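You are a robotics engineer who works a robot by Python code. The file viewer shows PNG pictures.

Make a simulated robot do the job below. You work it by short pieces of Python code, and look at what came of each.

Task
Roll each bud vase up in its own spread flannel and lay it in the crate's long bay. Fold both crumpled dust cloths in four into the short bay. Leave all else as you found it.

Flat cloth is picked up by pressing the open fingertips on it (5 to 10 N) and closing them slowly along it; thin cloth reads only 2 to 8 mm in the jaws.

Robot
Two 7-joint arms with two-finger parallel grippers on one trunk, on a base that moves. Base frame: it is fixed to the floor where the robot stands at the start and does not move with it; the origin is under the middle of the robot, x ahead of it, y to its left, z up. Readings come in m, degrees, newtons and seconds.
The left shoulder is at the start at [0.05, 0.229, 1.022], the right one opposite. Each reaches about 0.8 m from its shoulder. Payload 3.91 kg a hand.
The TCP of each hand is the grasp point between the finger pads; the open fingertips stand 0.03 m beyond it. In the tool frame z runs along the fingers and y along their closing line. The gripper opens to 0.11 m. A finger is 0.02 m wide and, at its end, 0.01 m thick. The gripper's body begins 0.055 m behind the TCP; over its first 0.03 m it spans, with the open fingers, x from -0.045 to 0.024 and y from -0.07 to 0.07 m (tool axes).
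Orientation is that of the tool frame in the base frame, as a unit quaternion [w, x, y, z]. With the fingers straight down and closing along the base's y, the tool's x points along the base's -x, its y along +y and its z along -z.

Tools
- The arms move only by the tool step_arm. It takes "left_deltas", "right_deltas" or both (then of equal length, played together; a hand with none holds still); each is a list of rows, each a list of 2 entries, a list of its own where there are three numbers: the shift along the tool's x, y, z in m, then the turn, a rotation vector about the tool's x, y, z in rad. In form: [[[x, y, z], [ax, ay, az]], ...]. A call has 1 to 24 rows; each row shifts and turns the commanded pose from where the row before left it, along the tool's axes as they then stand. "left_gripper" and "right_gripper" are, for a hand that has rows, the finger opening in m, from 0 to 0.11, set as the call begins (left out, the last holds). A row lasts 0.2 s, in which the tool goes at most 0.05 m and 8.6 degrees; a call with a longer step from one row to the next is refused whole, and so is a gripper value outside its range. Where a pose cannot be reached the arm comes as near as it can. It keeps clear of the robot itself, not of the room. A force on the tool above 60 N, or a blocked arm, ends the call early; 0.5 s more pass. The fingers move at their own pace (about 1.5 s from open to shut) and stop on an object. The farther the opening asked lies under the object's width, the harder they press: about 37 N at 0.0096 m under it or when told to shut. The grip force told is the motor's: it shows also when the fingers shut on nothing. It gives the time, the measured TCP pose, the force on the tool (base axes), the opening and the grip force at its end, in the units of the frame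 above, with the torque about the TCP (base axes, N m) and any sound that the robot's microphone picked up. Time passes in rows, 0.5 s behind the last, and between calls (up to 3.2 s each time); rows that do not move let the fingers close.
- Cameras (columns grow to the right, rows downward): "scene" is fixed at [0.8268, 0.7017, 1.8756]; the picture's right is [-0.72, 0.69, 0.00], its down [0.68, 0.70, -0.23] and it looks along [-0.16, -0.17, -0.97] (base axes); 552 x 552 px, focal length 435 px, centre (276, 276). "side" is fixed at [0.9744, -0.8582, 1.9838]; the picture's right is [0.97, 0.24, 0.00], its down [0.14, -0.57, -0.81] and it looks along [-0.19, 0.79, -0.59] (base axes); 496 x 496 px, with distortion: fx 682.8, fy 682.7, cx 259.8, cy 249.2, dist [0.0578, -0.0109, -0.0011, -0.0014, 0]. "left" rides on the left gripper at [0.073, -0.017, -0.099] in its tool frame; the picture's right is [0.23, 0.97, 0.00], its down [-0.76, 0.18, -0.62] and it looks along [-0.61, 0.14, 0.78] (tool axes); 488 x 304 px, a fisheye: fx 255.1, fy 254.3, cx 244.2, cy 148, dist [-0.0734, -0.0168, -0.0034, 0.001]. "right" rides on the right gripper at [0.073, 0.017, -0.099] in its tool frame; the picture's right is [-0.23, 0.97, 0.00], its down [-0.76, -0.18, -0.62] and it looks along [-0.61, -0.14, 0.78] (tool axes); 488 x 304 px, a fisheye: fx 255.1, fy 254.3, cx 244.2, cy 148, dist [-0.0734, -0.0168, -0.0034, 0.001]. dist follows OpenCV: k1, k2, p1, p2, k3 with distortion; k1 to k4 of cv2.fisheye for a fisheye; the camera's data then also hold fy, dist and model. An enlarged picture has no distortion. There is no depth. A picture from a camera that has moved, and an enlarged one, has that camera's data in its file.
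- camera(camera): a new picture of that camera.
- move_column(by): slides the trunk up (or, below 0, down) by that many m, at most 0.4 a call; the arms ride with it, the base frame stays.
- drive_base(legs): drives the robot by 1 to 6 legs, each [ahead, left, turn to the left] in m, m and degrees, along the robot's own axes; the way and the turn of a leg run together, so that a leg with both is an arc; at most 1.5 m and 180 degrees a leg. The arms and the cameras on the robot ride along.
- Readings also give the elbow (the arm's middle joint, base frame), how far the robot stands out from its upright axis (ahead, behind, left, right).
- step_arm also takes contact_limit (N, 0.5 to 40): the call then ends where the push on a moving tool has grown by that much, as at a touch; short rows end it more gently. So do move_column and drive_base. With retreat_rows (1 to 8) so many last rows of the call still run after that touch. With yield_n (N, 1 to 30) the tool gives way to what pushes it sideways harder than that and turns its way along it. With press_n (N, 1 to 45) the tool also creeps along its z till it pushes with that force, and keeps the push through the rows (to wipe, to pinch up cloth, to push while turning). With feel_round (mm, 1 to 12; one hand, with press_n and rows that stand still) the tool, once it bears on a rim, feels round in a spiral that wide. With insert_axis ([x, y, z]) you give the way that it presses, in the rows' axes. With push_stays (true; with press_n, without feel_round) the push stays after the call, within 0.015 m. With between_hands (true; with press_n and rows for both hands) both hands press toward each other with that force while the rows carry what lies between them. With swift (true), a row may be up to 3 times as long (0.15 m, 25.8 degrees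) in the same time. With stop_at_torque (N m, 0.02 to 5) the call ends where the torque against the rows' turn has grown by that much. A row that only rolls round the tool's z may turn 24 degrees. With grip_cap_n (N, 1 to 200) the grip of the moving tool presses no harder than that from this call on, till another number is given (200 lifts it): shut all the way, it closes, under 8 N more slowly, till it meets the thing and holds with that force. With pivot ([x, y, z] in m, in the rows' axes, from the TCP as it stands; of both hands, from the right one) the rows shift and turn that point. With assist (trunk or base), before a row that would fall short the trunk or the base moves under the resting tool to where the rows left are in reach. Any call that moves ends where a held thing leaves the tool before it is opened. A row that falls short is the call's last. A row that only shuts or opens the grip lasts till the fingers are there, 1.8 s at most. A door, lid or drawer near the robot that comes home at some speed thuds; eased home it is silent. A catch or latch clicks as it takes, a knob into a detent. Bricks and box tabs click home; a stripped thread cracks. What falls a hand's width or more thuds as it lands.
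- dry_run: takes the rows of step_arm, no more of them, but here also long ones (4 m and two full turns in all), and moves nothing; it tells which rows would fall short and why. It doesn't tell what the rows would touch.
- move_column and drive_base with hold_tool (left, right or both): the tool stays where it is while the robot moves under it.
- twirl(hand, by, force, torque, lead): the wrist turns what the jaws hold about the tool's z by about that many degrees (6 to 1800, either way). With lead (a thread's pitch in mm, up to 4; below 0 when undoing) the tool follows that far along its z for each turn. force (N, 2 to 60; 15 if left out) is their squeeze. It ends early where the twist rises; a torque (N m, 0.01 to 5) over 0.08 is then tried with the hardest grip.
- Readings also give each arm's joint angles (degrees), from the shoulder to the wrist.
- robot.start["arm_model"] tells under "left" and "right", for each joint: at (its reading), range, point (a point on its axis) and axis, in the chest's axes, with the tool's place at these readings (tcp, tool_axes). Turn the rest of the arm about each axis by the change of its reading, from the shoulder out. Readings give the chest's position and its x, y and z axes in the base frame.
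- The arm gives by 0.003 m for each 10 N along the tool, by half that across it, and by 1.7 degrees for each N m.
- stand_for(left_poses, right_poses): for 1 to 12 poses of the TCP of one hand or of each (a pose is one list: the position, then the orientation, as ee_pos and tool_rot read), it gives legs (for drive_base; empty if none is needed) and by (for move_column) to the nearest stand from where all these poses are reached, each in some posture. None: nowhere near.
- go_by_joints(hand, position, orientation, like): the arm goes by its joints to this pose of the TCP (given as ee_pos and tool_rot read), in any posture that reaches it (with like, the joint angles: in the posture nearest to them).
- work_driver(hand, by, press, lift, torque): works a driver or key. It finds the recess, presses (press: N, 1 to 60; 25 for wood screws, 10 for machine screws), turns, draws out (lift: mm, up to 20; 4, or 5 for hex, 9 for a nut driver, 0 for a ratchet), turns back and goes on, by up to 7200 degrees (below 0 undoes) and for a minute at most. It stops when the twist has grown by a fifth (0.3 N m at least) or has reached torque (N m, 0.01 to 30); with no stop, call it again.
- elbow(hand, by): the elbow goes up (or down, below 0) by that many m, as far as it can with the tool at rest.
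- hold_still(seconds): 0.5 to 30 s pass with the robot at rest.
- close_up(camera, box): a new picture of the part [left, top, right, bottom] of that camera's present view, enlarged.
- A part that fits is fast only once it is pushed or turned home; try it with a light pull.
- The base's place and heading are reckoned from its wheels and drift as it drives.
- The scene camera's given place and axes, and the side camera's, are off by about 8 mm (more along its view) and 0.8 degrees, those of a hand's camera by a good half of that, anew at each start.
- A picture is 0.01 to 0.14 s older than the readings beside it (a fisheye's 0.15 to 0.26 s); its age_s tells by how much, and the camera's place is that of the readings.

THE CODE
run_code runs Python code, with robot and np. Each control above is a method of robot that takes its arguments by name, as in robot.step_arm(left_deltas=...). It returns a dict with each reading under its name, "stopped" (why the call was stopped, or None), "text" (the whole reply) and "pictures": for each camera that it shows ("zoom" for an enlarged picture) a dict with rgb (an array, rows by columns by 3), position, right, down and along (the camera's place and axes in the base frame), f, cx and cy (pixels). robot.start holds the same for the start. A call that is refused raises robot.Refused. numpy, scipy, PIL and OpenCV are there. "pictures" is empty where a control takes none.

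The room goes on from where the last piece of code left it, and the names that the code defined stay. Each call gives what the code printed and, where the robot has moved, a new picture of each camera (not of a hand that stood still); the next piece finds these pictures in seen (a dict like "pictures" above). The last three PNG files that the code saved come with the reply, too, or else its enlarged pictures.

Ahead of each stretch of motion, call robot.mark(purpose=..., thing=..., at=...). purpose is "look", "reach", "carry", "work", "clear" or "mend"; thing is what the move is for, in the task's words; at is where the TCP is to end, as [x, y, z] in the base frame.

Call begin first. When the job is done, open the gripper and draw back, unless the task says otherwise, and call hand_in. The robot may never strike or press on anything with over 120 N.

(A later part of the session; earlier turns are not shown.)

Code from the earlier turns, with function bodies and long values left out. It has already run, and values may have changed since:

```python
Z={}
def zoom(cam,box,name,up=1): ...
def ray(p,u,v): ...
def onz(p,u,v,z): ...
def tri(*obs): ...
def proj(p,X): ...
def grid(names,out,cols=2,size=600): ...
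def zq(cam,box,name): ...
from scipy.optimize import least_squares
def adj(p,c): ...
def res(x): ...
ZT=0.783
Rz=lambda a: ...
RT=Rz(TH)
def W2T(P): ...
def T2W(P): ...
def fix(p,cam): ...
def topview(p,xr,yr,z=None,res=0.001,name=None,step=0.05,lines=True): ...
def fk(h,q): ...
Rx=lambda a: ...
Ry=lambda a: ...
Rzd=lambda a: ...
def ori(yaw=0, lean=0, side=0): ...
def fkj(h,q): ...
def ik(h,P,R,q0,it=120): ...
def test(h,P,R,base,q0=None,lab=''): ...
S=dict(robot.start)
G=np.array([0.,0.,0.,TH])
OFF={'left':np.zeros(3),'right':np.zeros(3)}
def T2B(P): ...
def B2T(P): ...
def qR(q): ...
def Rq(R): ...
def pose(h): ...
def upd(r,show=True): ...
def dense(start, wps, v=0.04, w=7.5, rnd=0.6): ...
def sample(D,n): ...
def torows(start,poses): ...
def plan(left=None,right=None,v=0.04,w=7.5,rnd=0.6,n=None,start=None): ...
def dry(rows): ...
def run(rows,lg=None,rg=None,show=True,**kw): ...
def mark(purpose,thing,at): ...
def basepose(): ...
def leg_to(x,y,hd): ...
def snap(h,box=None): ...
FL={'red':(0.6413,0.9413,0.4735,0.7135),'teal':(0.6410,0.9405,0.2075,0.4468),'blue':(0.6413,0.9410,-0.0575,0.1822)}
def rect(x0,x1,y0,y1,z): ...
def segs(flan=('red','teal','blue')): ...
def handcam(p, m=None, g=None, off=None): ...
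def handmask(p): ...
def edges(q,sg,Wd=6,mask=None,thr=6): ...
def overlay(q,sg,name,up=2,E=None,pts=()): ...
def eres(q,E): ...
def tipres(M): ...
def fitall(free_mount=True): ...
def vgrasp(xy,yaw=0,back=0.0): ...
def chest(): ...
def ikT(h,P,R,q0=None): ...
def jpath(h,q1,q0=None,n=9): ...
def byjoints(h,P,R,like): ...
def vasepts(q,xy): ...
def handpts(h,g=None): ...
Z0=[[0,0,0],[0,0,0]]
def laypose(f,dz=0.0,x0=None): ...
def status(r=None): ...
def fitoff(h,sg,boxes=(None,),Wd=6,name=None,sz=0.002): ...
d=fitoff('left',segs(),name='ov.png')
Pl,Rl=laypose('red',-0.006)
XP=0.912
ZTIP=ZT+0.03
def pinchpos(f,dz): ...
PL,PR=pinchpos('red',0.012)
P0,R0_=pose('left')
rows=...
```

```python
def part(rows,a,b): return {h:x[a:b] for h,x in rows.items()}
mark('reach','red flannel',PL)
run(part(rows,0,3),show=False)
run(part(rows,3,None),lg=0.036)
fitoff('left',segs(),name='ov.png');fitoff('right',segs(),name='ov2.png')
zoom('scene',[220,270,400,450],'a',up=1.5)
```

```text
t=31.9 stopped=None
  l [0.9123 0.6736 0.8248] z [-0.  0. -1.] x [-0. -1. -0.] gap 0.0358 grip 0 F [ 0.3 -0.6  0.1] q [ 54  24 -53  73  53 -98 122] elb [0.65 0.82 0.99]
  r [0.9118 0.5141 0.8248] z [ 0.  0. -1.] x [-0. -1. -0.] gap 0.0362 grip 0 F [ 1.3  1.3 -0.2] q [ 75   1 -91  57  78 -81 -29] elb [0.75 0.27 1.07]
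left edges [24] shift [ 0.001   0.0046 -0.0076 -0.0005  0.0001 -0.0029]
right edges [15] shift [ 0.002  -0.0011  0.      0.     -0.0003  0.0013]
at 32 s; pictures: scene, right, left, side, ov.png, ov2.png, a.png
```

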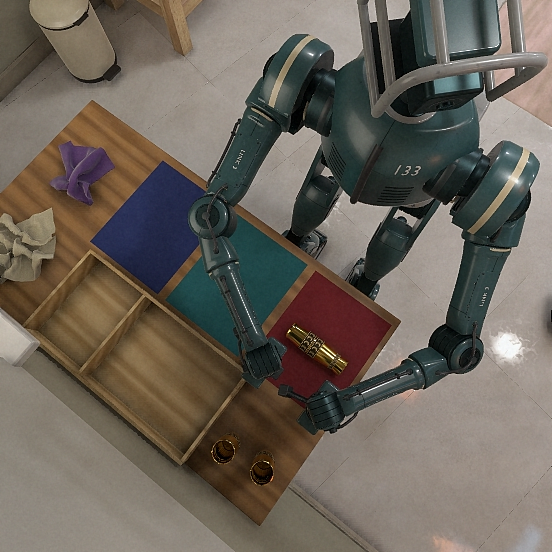

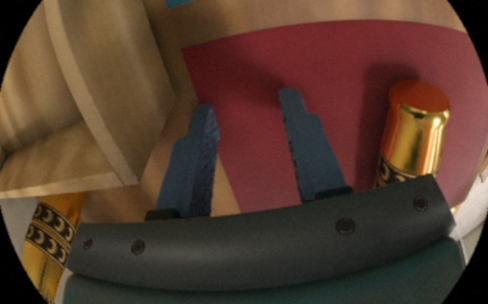

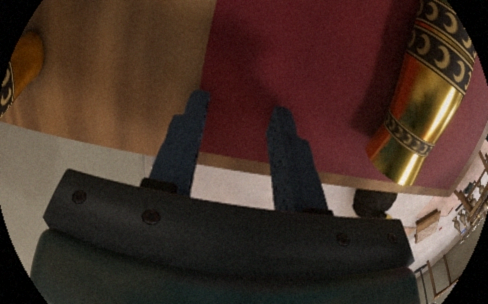

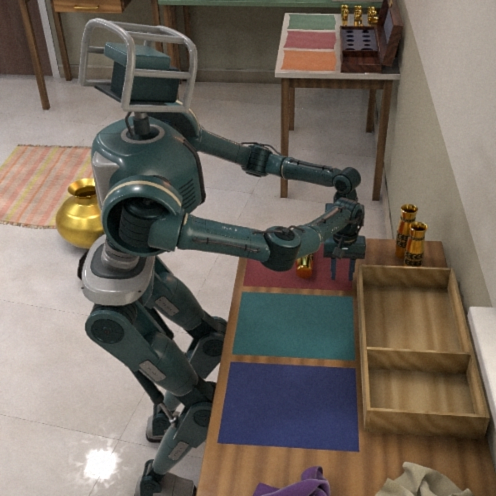

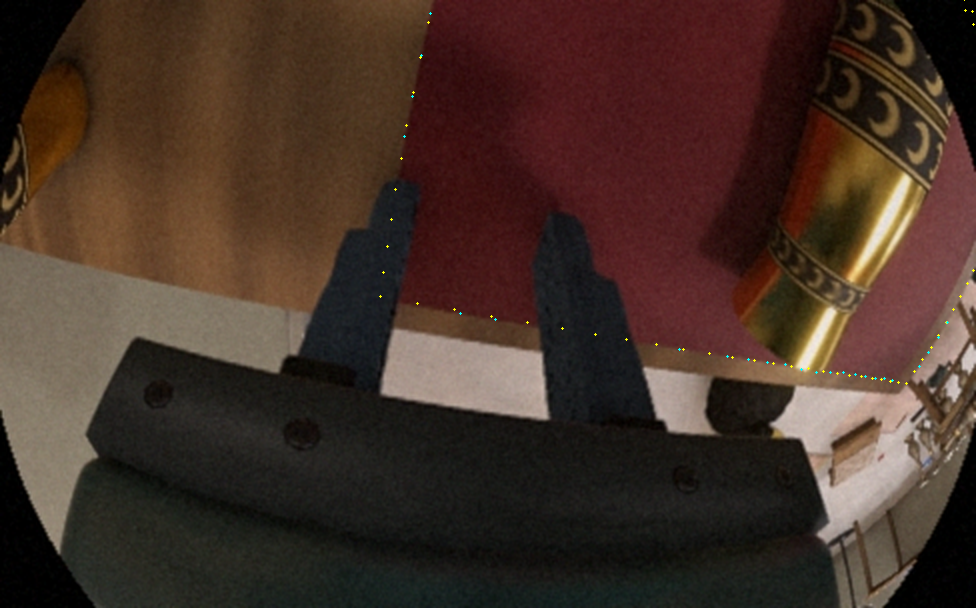

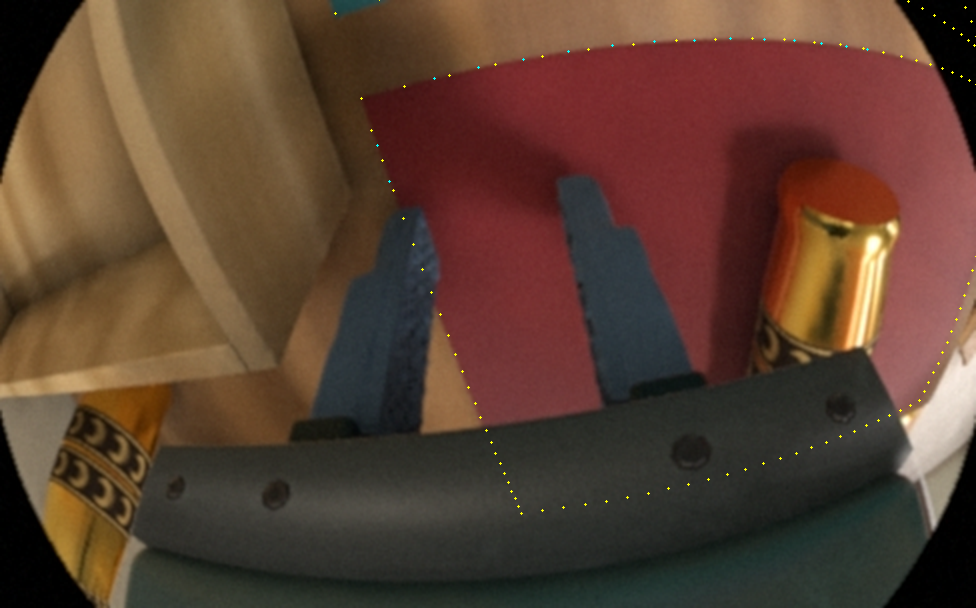

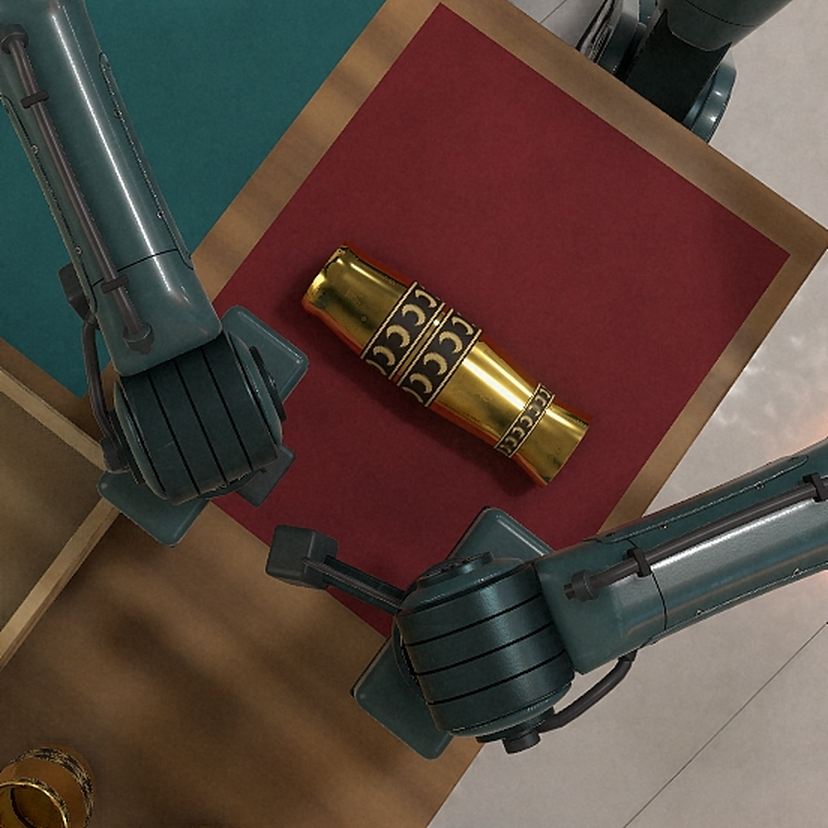

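```python
OFF['right']=OFF['right']+[0.002,0,0];OFF['left']=OFF['left']+[0.001,0.002,0]
XP=0.910
PL,PR=pinchpos('red',0.005)
rows=plan(left=[(PL,ori(90))],right=[(PR,ori(90))],n=2,rnd=0)
rows={h:x+[Z0]*3 for h,x in rows.items()}
mark('work','red flannel',PL)
run(rows,press_n=7)
```

```text
t=33.2 stopped=None
  l [0.9105 0.6736 0.816 ] z [ 0.01  0.   -1.  ] x [-0. -1. -0.] gap 0.0355 grip 0 F [2.1 0.7 7. ] q [ 53  24 -53  73  52 -96 122] elb [0.65 0.82 0.98]
  r [0.9112 0.5132 0.8179] z [ 0.  0. -1.] x [-0. -1. -0.] gap 0.0358 grip 0 F [3.1 1.1 7.2] q [ 74   1 -91  57  77 -80 -29] elb [0.75 0.27 1.06]
at 33 s; pictures: scene, right, left, side
```

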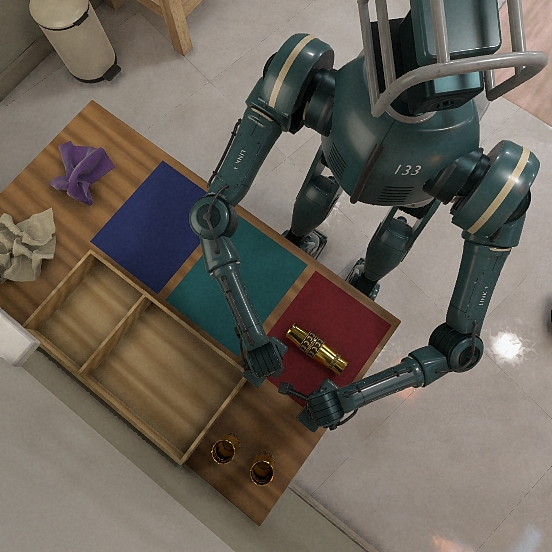

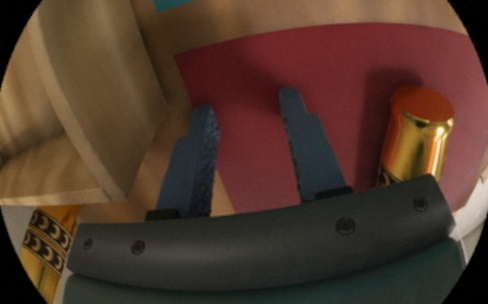

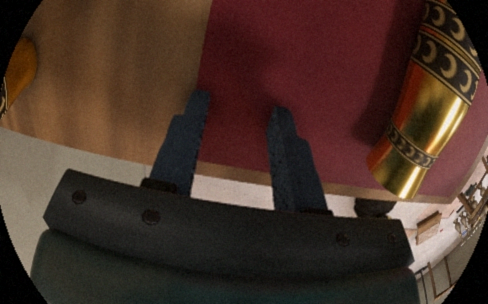

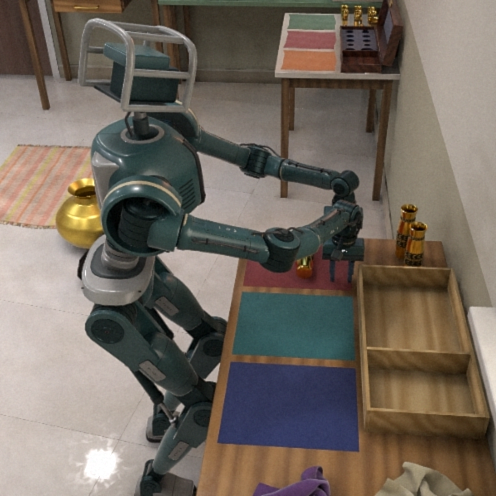

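```python
def shiftrows(h,d,n):
    R=pose(h)[1];return [[[float(a) for a in R.T@np.array(d)/n],[0,0,0]]]*n
rows={h:shiftrows(h,[-0.015,0,0],4)+[Z0]*2 for h in('left','right')}
run(rows,lg=0.0,rg=0.0,press_n=7,grip_cap_n=25)
zoom('side',[270,215,380,325],'a',up=1.5)
zoom('scene',[220,270,400,450],'b',up=1.5)
```

```text
t=34.7 stopped=None
  l [0.896 0.673 0.816] z [ 0.01  0.   -1.  ] x [-0. -1. -0.] gap 0.0022 grip 26 F [ 1.3 -0.3  7.4] q [ 52  26 -53  78  52 -97 124] elb [0.64 0.83 0.98]
  r [0.8956 0.5135 0.8182] z [ 0. -0. -1.] x [-0. -1.  0.] gap 0.0022 grip 19 F [3.9 1.2 7.8] q [ 74   3 -91  62  76 -81 -25] elb [0.75 0.26 1.06]
at 35 s; pictures: scene, right, left, side, a.png, b.png
```

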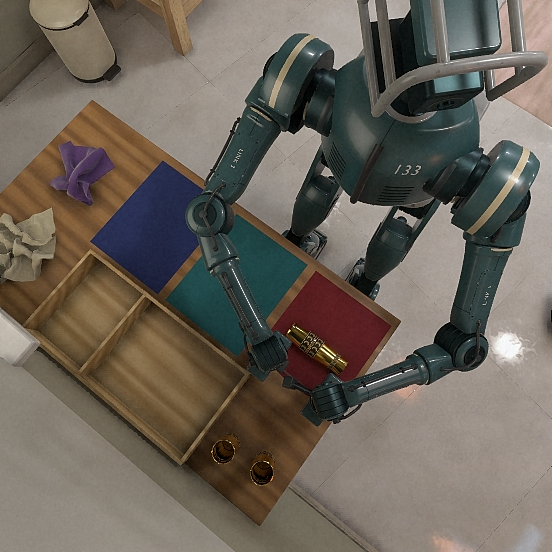

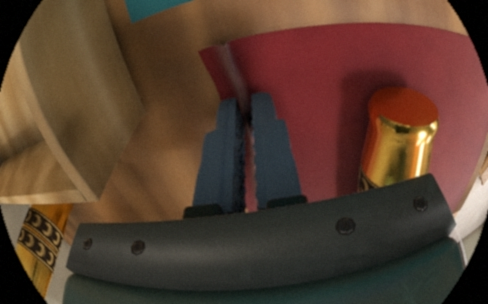

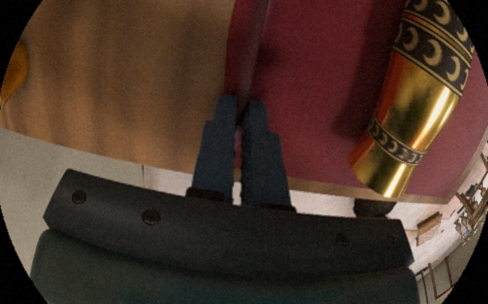

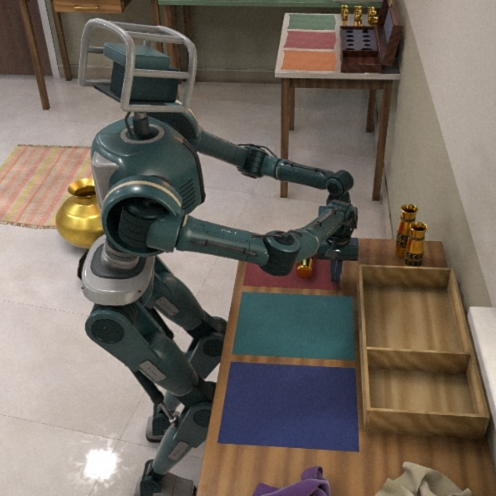

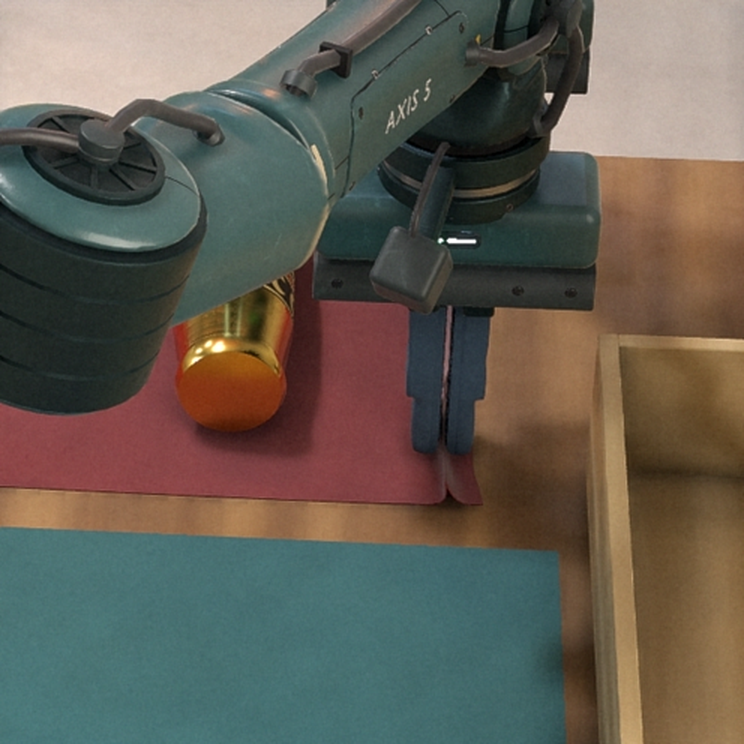

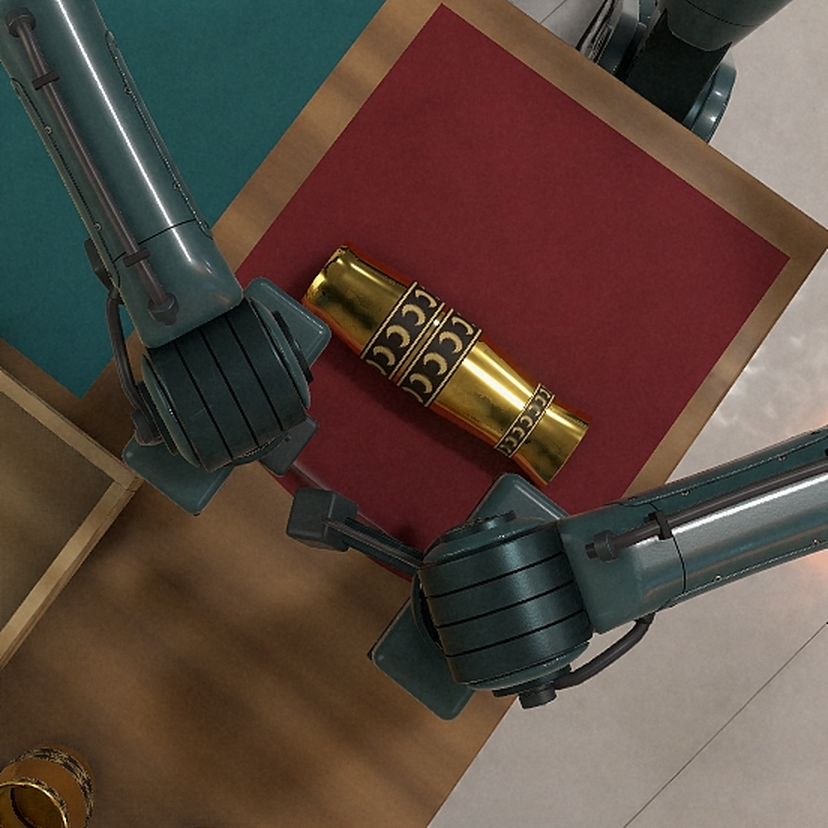

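```python
OFF['left'][2]=-0.001;OFF['right'][2]=-0.003
ZC=0.785;RV=0.0255
q=fix(Z['b'],'scene')
e1=W2T(onz(q,324/1.5,274/1.5,ZC+RV));e2=W2T(onz(q,568/1.5,452/1.5,ZC+RV));print(e1,e2)
def foldpath(h,xc,lean=25,endx=-0.014):
    P,R=pose(h);y=P[1];L=P[0]-xc-0.002;r=RV+0.001;zc=ZC+RV;W=[]
    for ph in(15,35,60,85,110,130):
        a=np.radians(ph);l=L-r*a;tip=np.array([xc+r*np.sin(a)+l*np.cos(a),y,zc-r*np.cos(a)+l*np.sin(a)])
        Rr=ori(90,lean*ph/165);W.append((tip-0.03*Rr[:,2],Rr))
    Rr=ori(90,lean);W.append((np.array([xc+endx,y,zc+r+0.005])-0.03*Rr[:,2],Rr,0.012))
    return W
rows=plan(left=foldpath('left',e2[0]),right=foldpath('right',e1[0]),v=0.018,rnd=0.5)
dry(rows)
run(rows)
zoom('side',[250,200,360,310],'a',up=1.5)
zoom('scene',[220,250,400,430],'b',up=1.5)
```

```text
[0.8094 0.5145 0.8105] [0.8071 0.6738 0.8105]
rows 11
every row is in reach
t=37.2 stopped=None
  l [0.7798 0.6733 0.8659] z [ 0.42 -0.   -0.91] x [ 0.   -1.    0.01] gap 0.0022 grip 22 F [-0.2 -0.2  0.3] q [ 34  47 -50 128  37 -92 146] elb [0.54 0.91 0.97]
  r [0.7826 0.5134 0.8653] z [ 0.41  0.   -0.91] x [-0. -1. -0.] gap 0.0022 grip 23 F [ 0.8  1.4 -0.3] q [ 79   9 -99 108  52 -90  16] elb [0.76 0.22 1.08]
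at 37 s; pictures: scene, right, left, side, a.png, b.png
```

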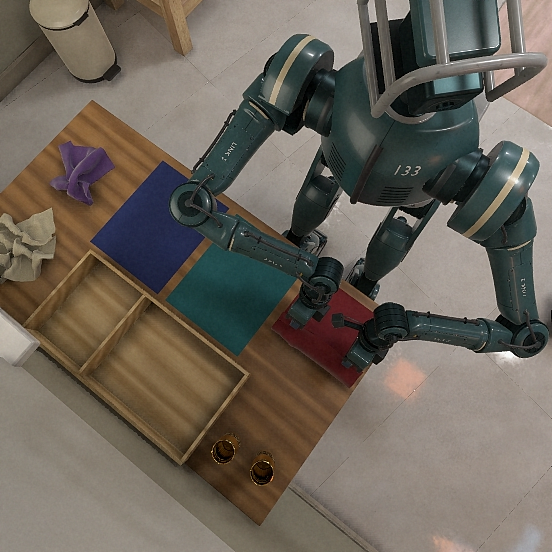

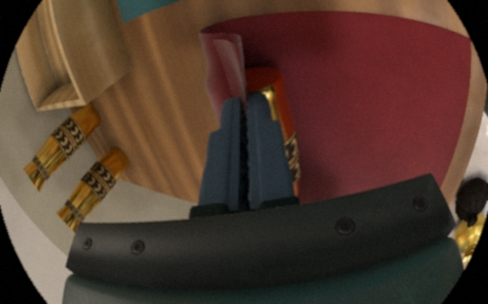

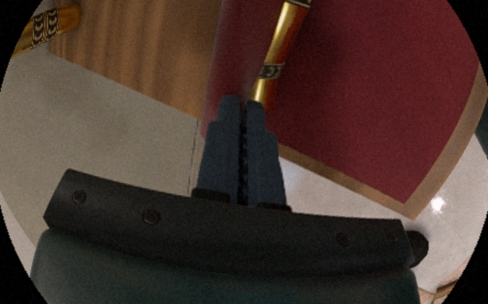

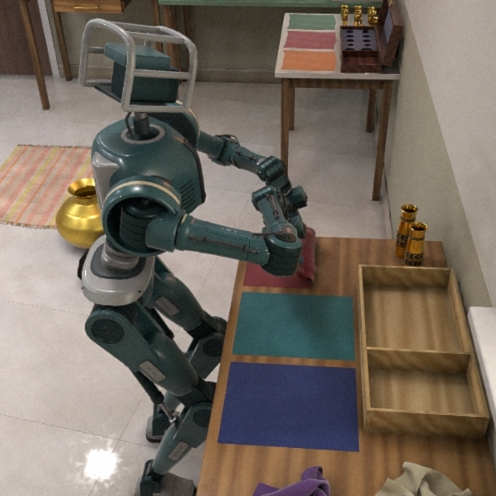

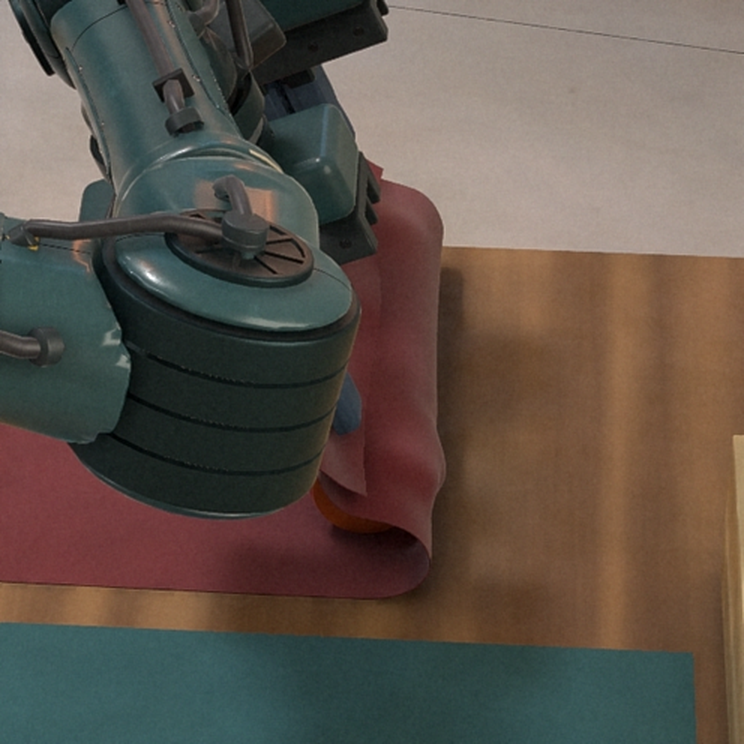

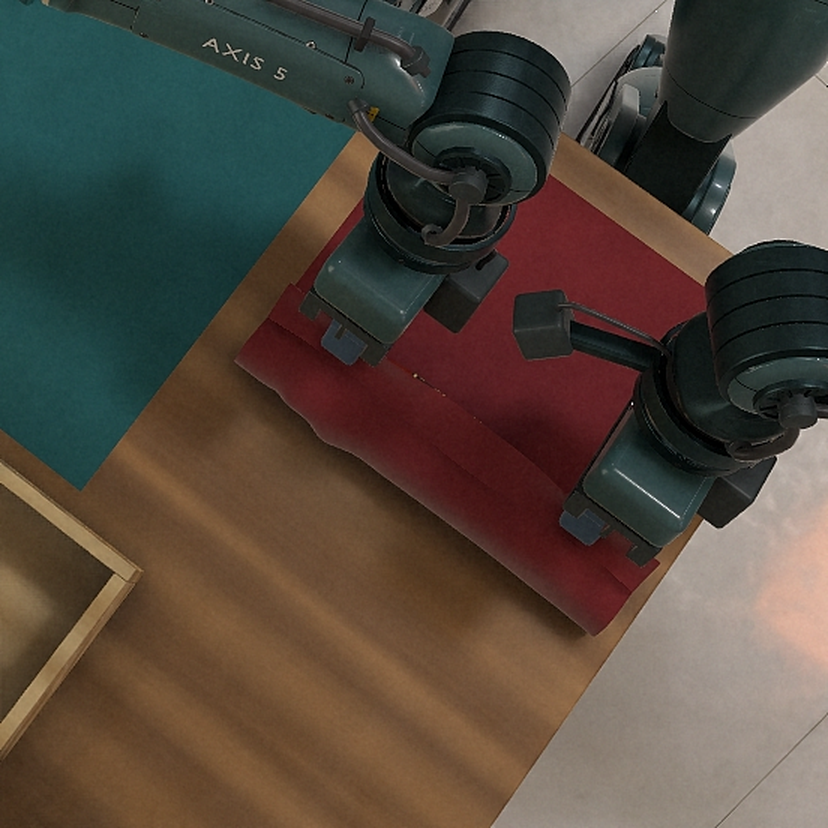

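```python
W={}
for h in('left','right'):
    P,R=pose(h);W[h]=[(P+[-0.03,0,0.001],R,0.012),(P+[-0.05,0,0.03],R,0.02)]
rows=plan(**W,rnd=0.4)
rows={h:[Z0]+x for h,x in rows.items()}
dry(rows)
mark('clear','red flannel',W['left'][-1][0])
run(rows,lg=0.022,rg=0.022)
zoom('side',[250,200,360,310],'a',up=1.5)
zoom('scene',[220,250,400,430],'b',up=1.5)
zoom('right',[130,0,330,200],'c',up=1.5)
```

```text
rows 7
every row is in reach
t=39.5 stopped=None
  l [0.7296 0.6739 0.8958] z [ 0.42 -0.   -0.91] x [ 0.   -1.    0.01] gap 0.0221 grip 0 F [-0.4 -0.3  0.2] q [ 32  51 -46 140  40 -98 151] elb [0.52 0.93 0.98]
  r [0.7321 0.5137 0.8953] z [ 0.42 -0.01 -0.91] x [-0.   -1.    0.01] gap 0.0221 grip 0 F [ 1.   1.7 -0.1] q [ 80   7 -97 116  55 -98  24] elb [0.76 0.24 1.09]
at 39 s; pictures: scene, right, left, side, a.png, b.png, c.png
```

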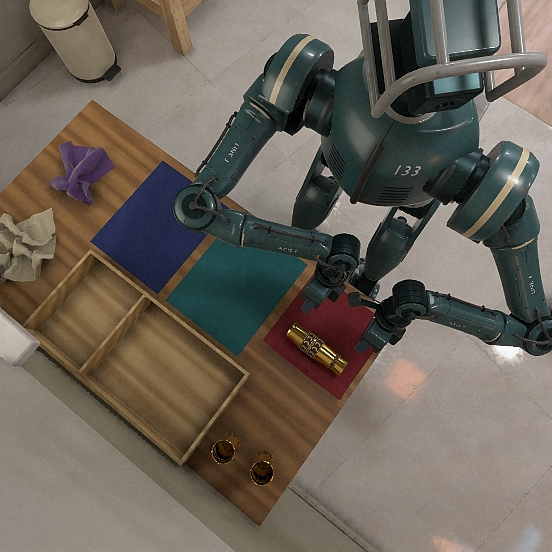

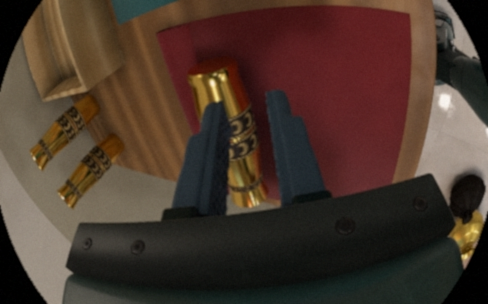

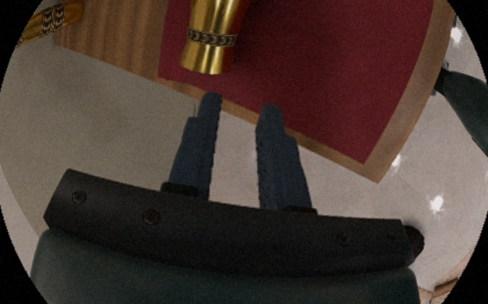

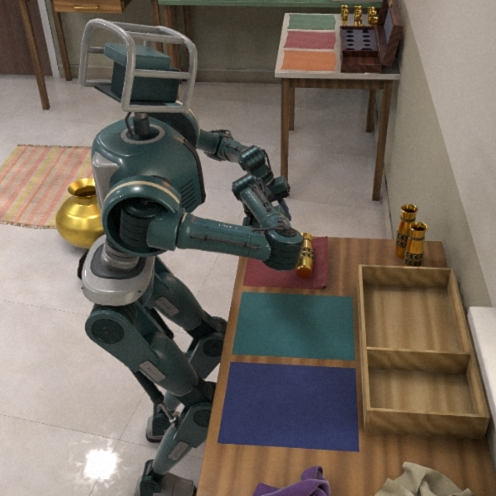

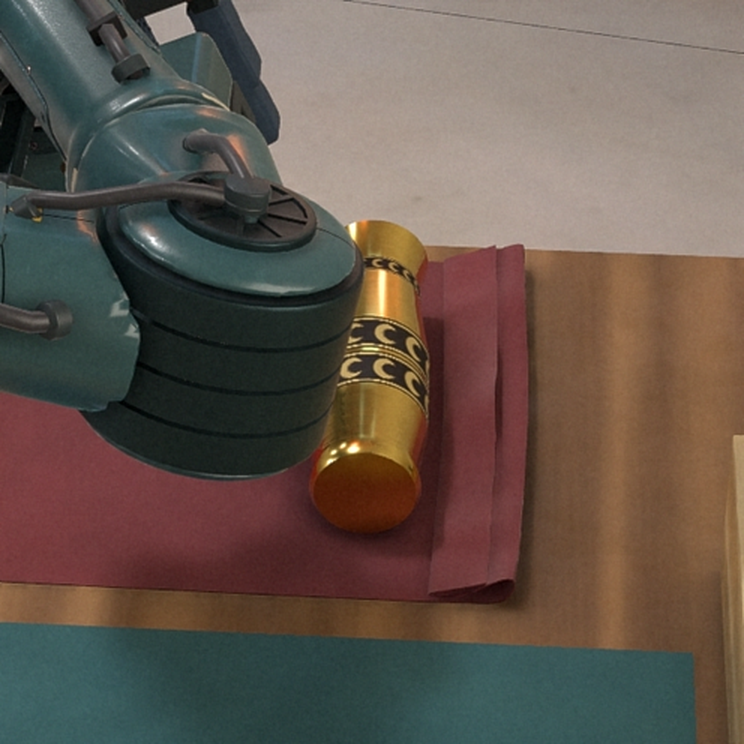

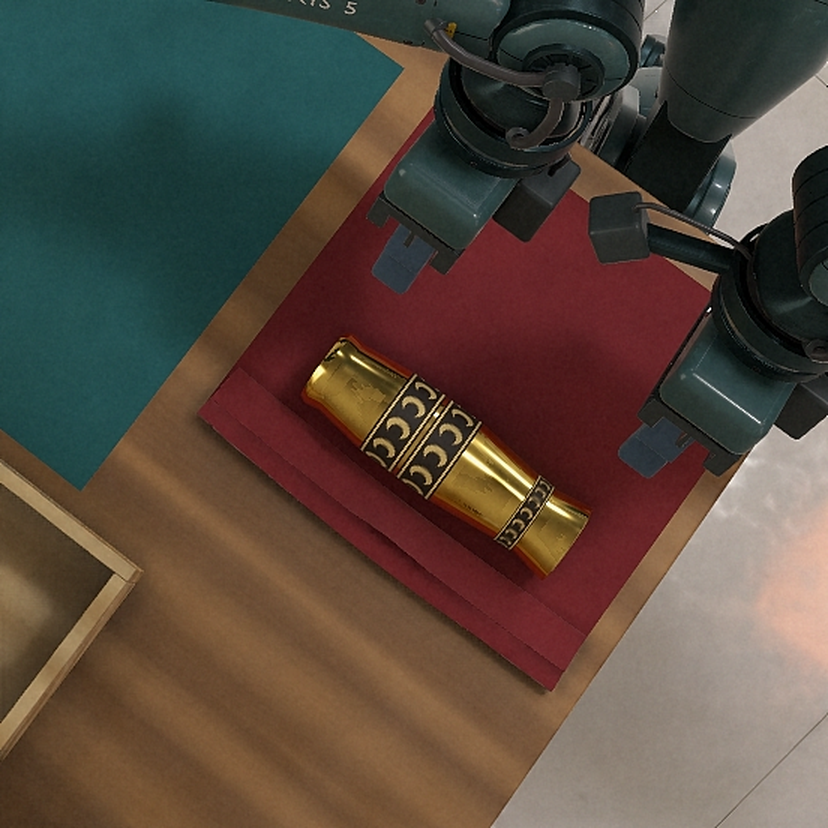

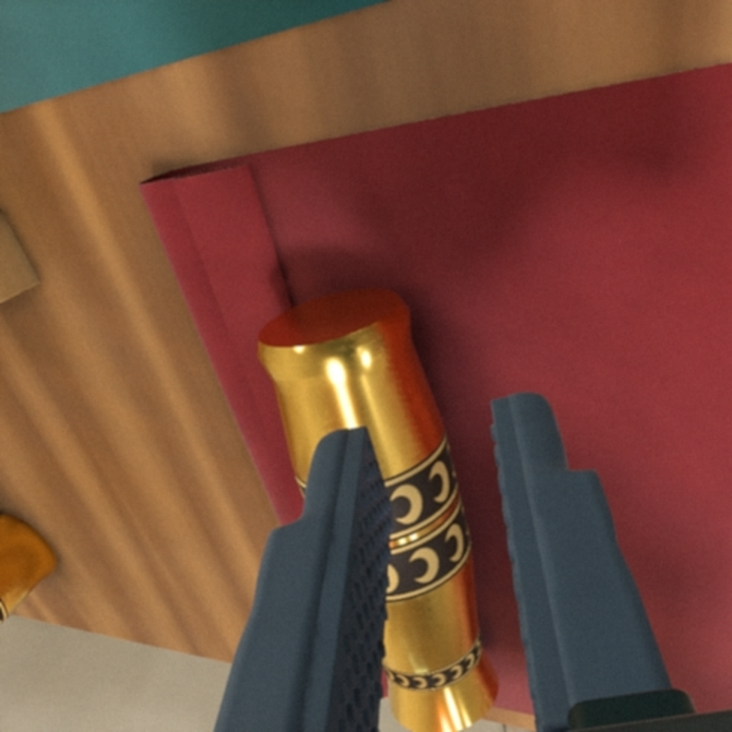

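```python
def top(xr,yr,z=None,name='top.png',res=0.0004,step=0.02,cam='scene'):
    p0=fix(robot.start['pictures'][cam],cam);z=ZC if z is None else z
    uv=proj(p0,T2W([[x,y,z] for x in xr for y in yr]));n=p0['rgb'].shape[0]
    c=(uv.min(0)+uv.max(0))/2;s=min(n,max((uv.max(0)-uv.min(0)).max()+6,n/6));l=np.clip(c-s/2,0,n-s)
    p=fix(robot.close_up(camera=cam,box=[int(l[0]),int(l[1]),int(l[0]+s),int(l[1]+s)])['pictures']['zoom'],cam)
    p['rgb']=np.clip(p['rgb'].astype(float)*1.35,0,255).astype(np.uint8)
    return topview(p,xr,yr,z,res,name,step)
top((0.62,0.96),(0.44,0.76),z=0.79)
zoom('side',[265,225,348,308],'a',up=2)
```

```text
at 39 s; pictures: top.png, a.png
```

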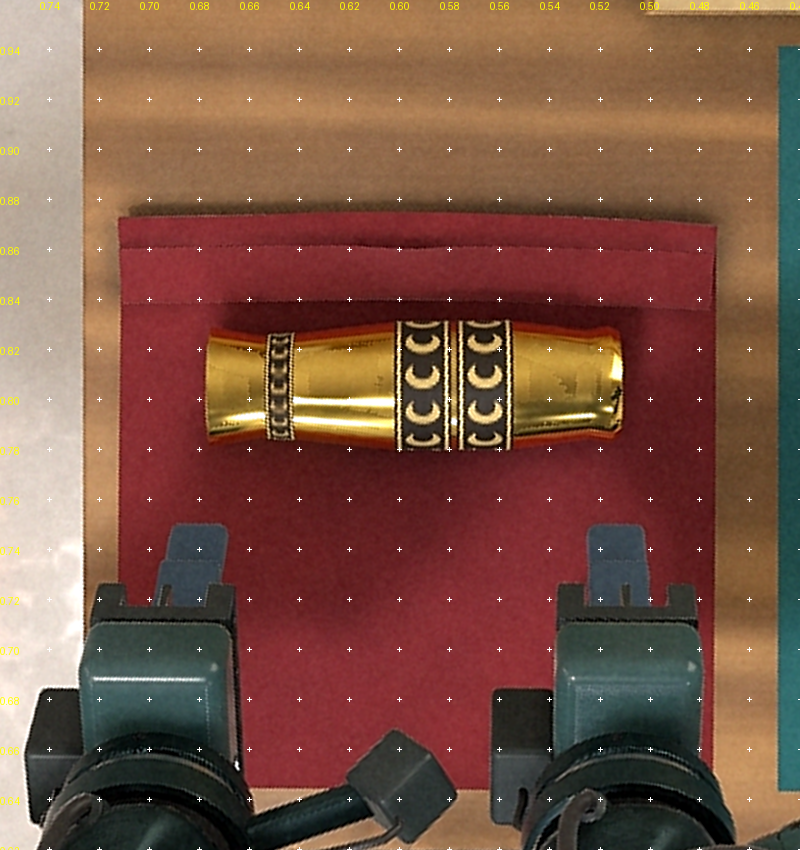

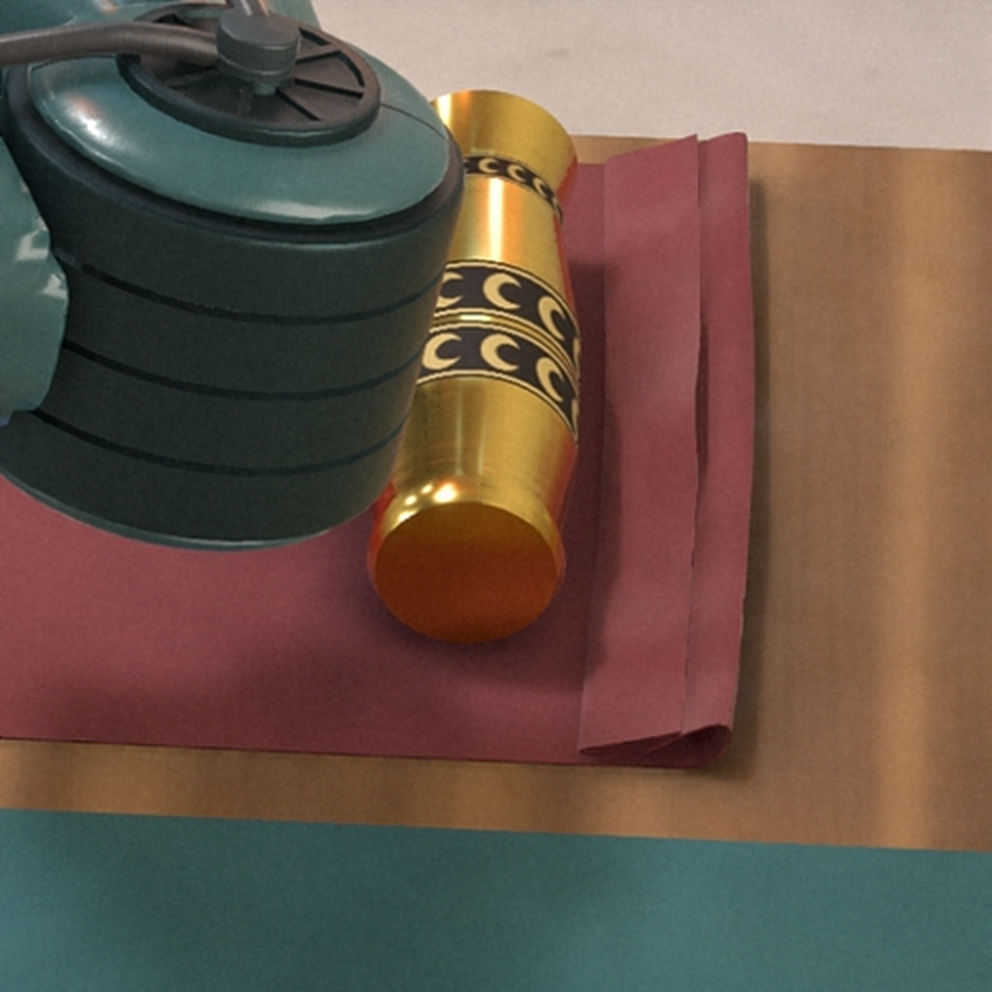

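```python
ZTIP=ZC+0.03
W={}
for h,y in(('left',0.6735),('right',0.5135)):
    W[h]=[([0.83,y,0.893],ori(90,5)),([0.852,y,0.87],ori(90)),([0.852,y,ZTIP+0.008],ori(90),0.02)]
rows=plan(**W,v=0.035,rnd=0.5);dry(rows)
mark('mend','red flannel',[0.929,0.6735,ZTIP])
run(rows,lg=0.0,rg=0.0)
rows={h:[Z0]*3+shiftrows(h,[0.04,0,0],5) for h in('left','right')}
run(rows,press_n=2)
top((0.62,0.96),(0.44,0.76),z=0.79)
zoom('side',[275,225,358,308],'a',up=2)
```

```text
rows 8
every row is in reach
t=41.5 stopped=None
  l [0.8523 0.6731 0.8226] z [ 0.  0. -1.] x [-0. -1. -0.] gap 0.0000 grip 0 F [ 0.1 -0.2  0.2] q [ 49  32 -55  91  56 -99 131] elb [0.62 0.86 0.98]
  r [0.8529 0.5137 0.8228] z [ 0.  0. -1.] x [ 0.01 -1.   -0.  ] gap 0.0000 grip 20 F [ 1.1  1.  -0.3] q [ 72   7 -90  76  74 -84 -16] elb [0.75 0.24 1.05]
t=43.5 stopped=None
  l [0.8928 0.6729 0.8177] z [ 0. -0. -1.] x [-0. -1.  0.] gap 0.0000 grip 0 F [ 0.2 -0.4  0.3] q [ 53  27 -56  79  55 -97 126] elb [0.64 0.83 0.98]
  r [0.8925 0.5141 0.8151] z [ 0.  0. -1.] x [ 0.01 -1.   -0.  ] gap 0.0000 grip 19 F [ 1.3  1.  -0.2] q [ 72   4 -89  64  74 -82 -25] elb [0.75 0.25 1.05]
at 44 s; pictures: scene, right, left, side, top.png, a.png
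```

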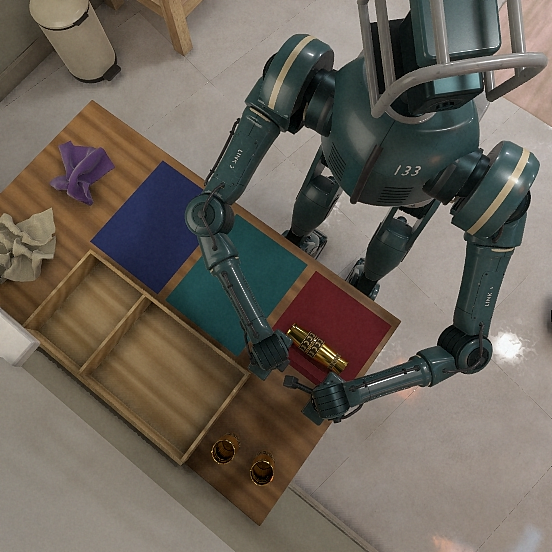

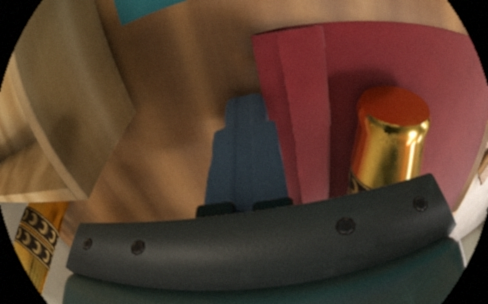

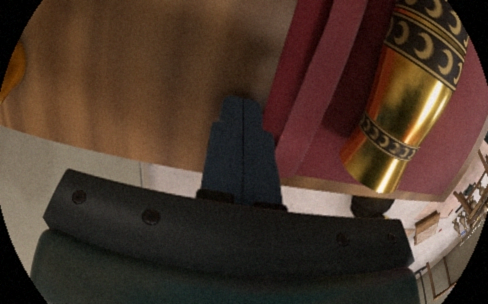

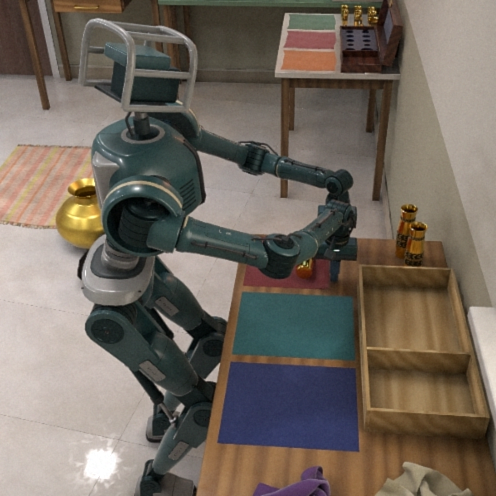

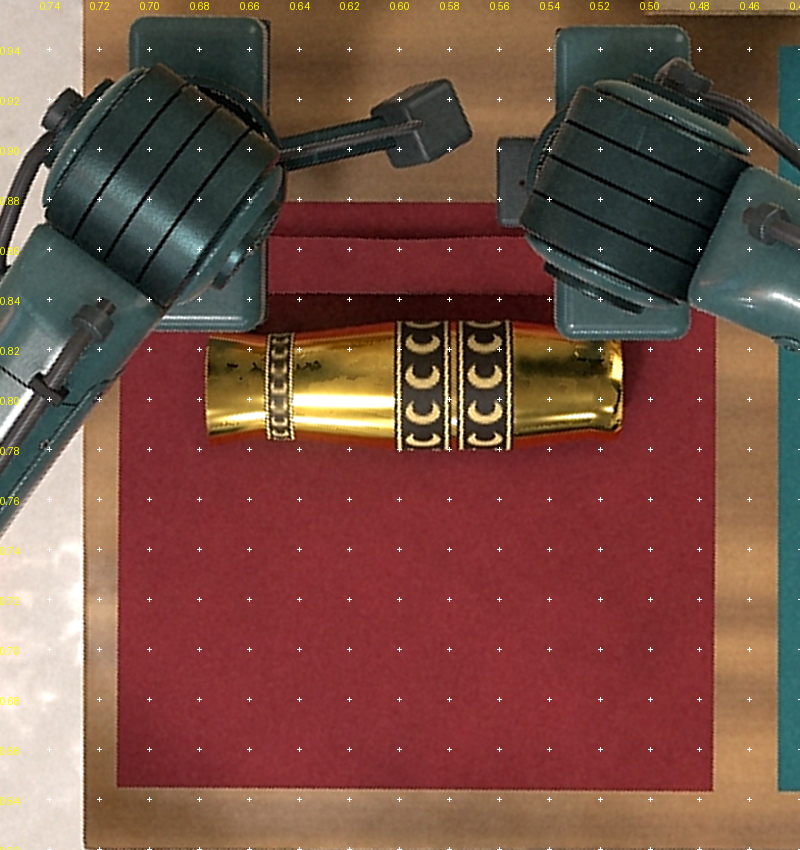

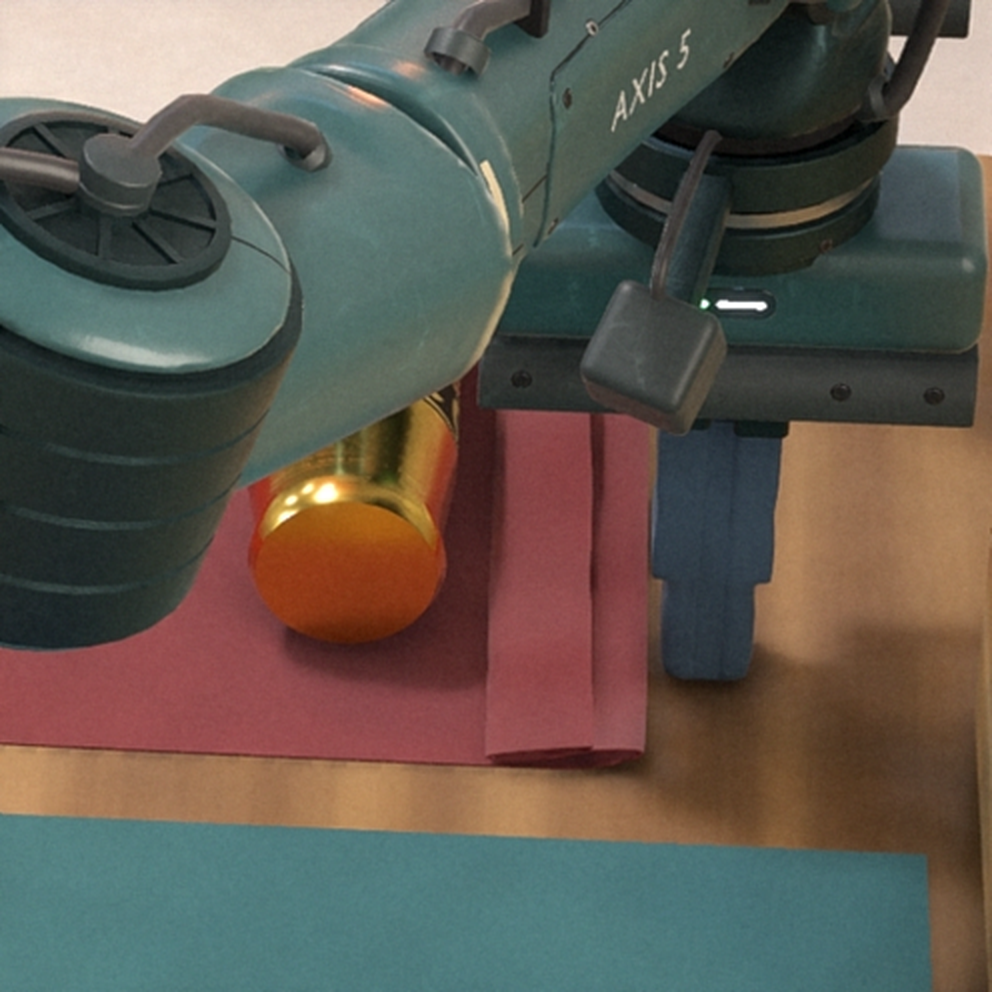

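```python
W={}
for h,y in(('left',0.6955),('right',0.4925)):
    P,R=pose(h)
    W[h]=[(P+[0,0,0.016],R),([0.858,y,ZTIP+0.02],ori(90,1)),([0.858,y,ZTIP+0.003],ori(90,1),0.012)]
rows=plan(**W,v=0.02,rnd=0.4)
mark('mend','red flannel',[0.915,0.6955,ZTIP])
run(part(rows,0,2),show=False);run(part(rows,2,None),lg=0.048,rg=0.048)
zoom('right',[130,0,330,200],'c',up=1.5);zoom('left',[130,0,330,200],'b',up=1.5)
zoom('side',[275,225,358,308],'a',up=2)
```

```text
t=45.7 stopped=None
  l [0.8576 0.6958 0.8181] z [ 0.01  0.   -1.  ] x [-0. -1. -0.] gap 0.0483 grip 0 F [ 0.2 -0.6  0. ] q [ 48  34 -54  90  56 -97 128] elb [0.61 0.87 0.98]
  r [0.8578 0.4922 0.8187] z [ 0.02  0.   -1.  ] x [-0. -1. -0.] gap 0.0483 grip 0 F [ 1.4  1.  -0.1] q [ 72  11 -89  79  72 -83 -16] elb [0.75 0.22 1.05]
at 46 s; pictures: scene, right, left, side, c.png, b.png, a.png
```

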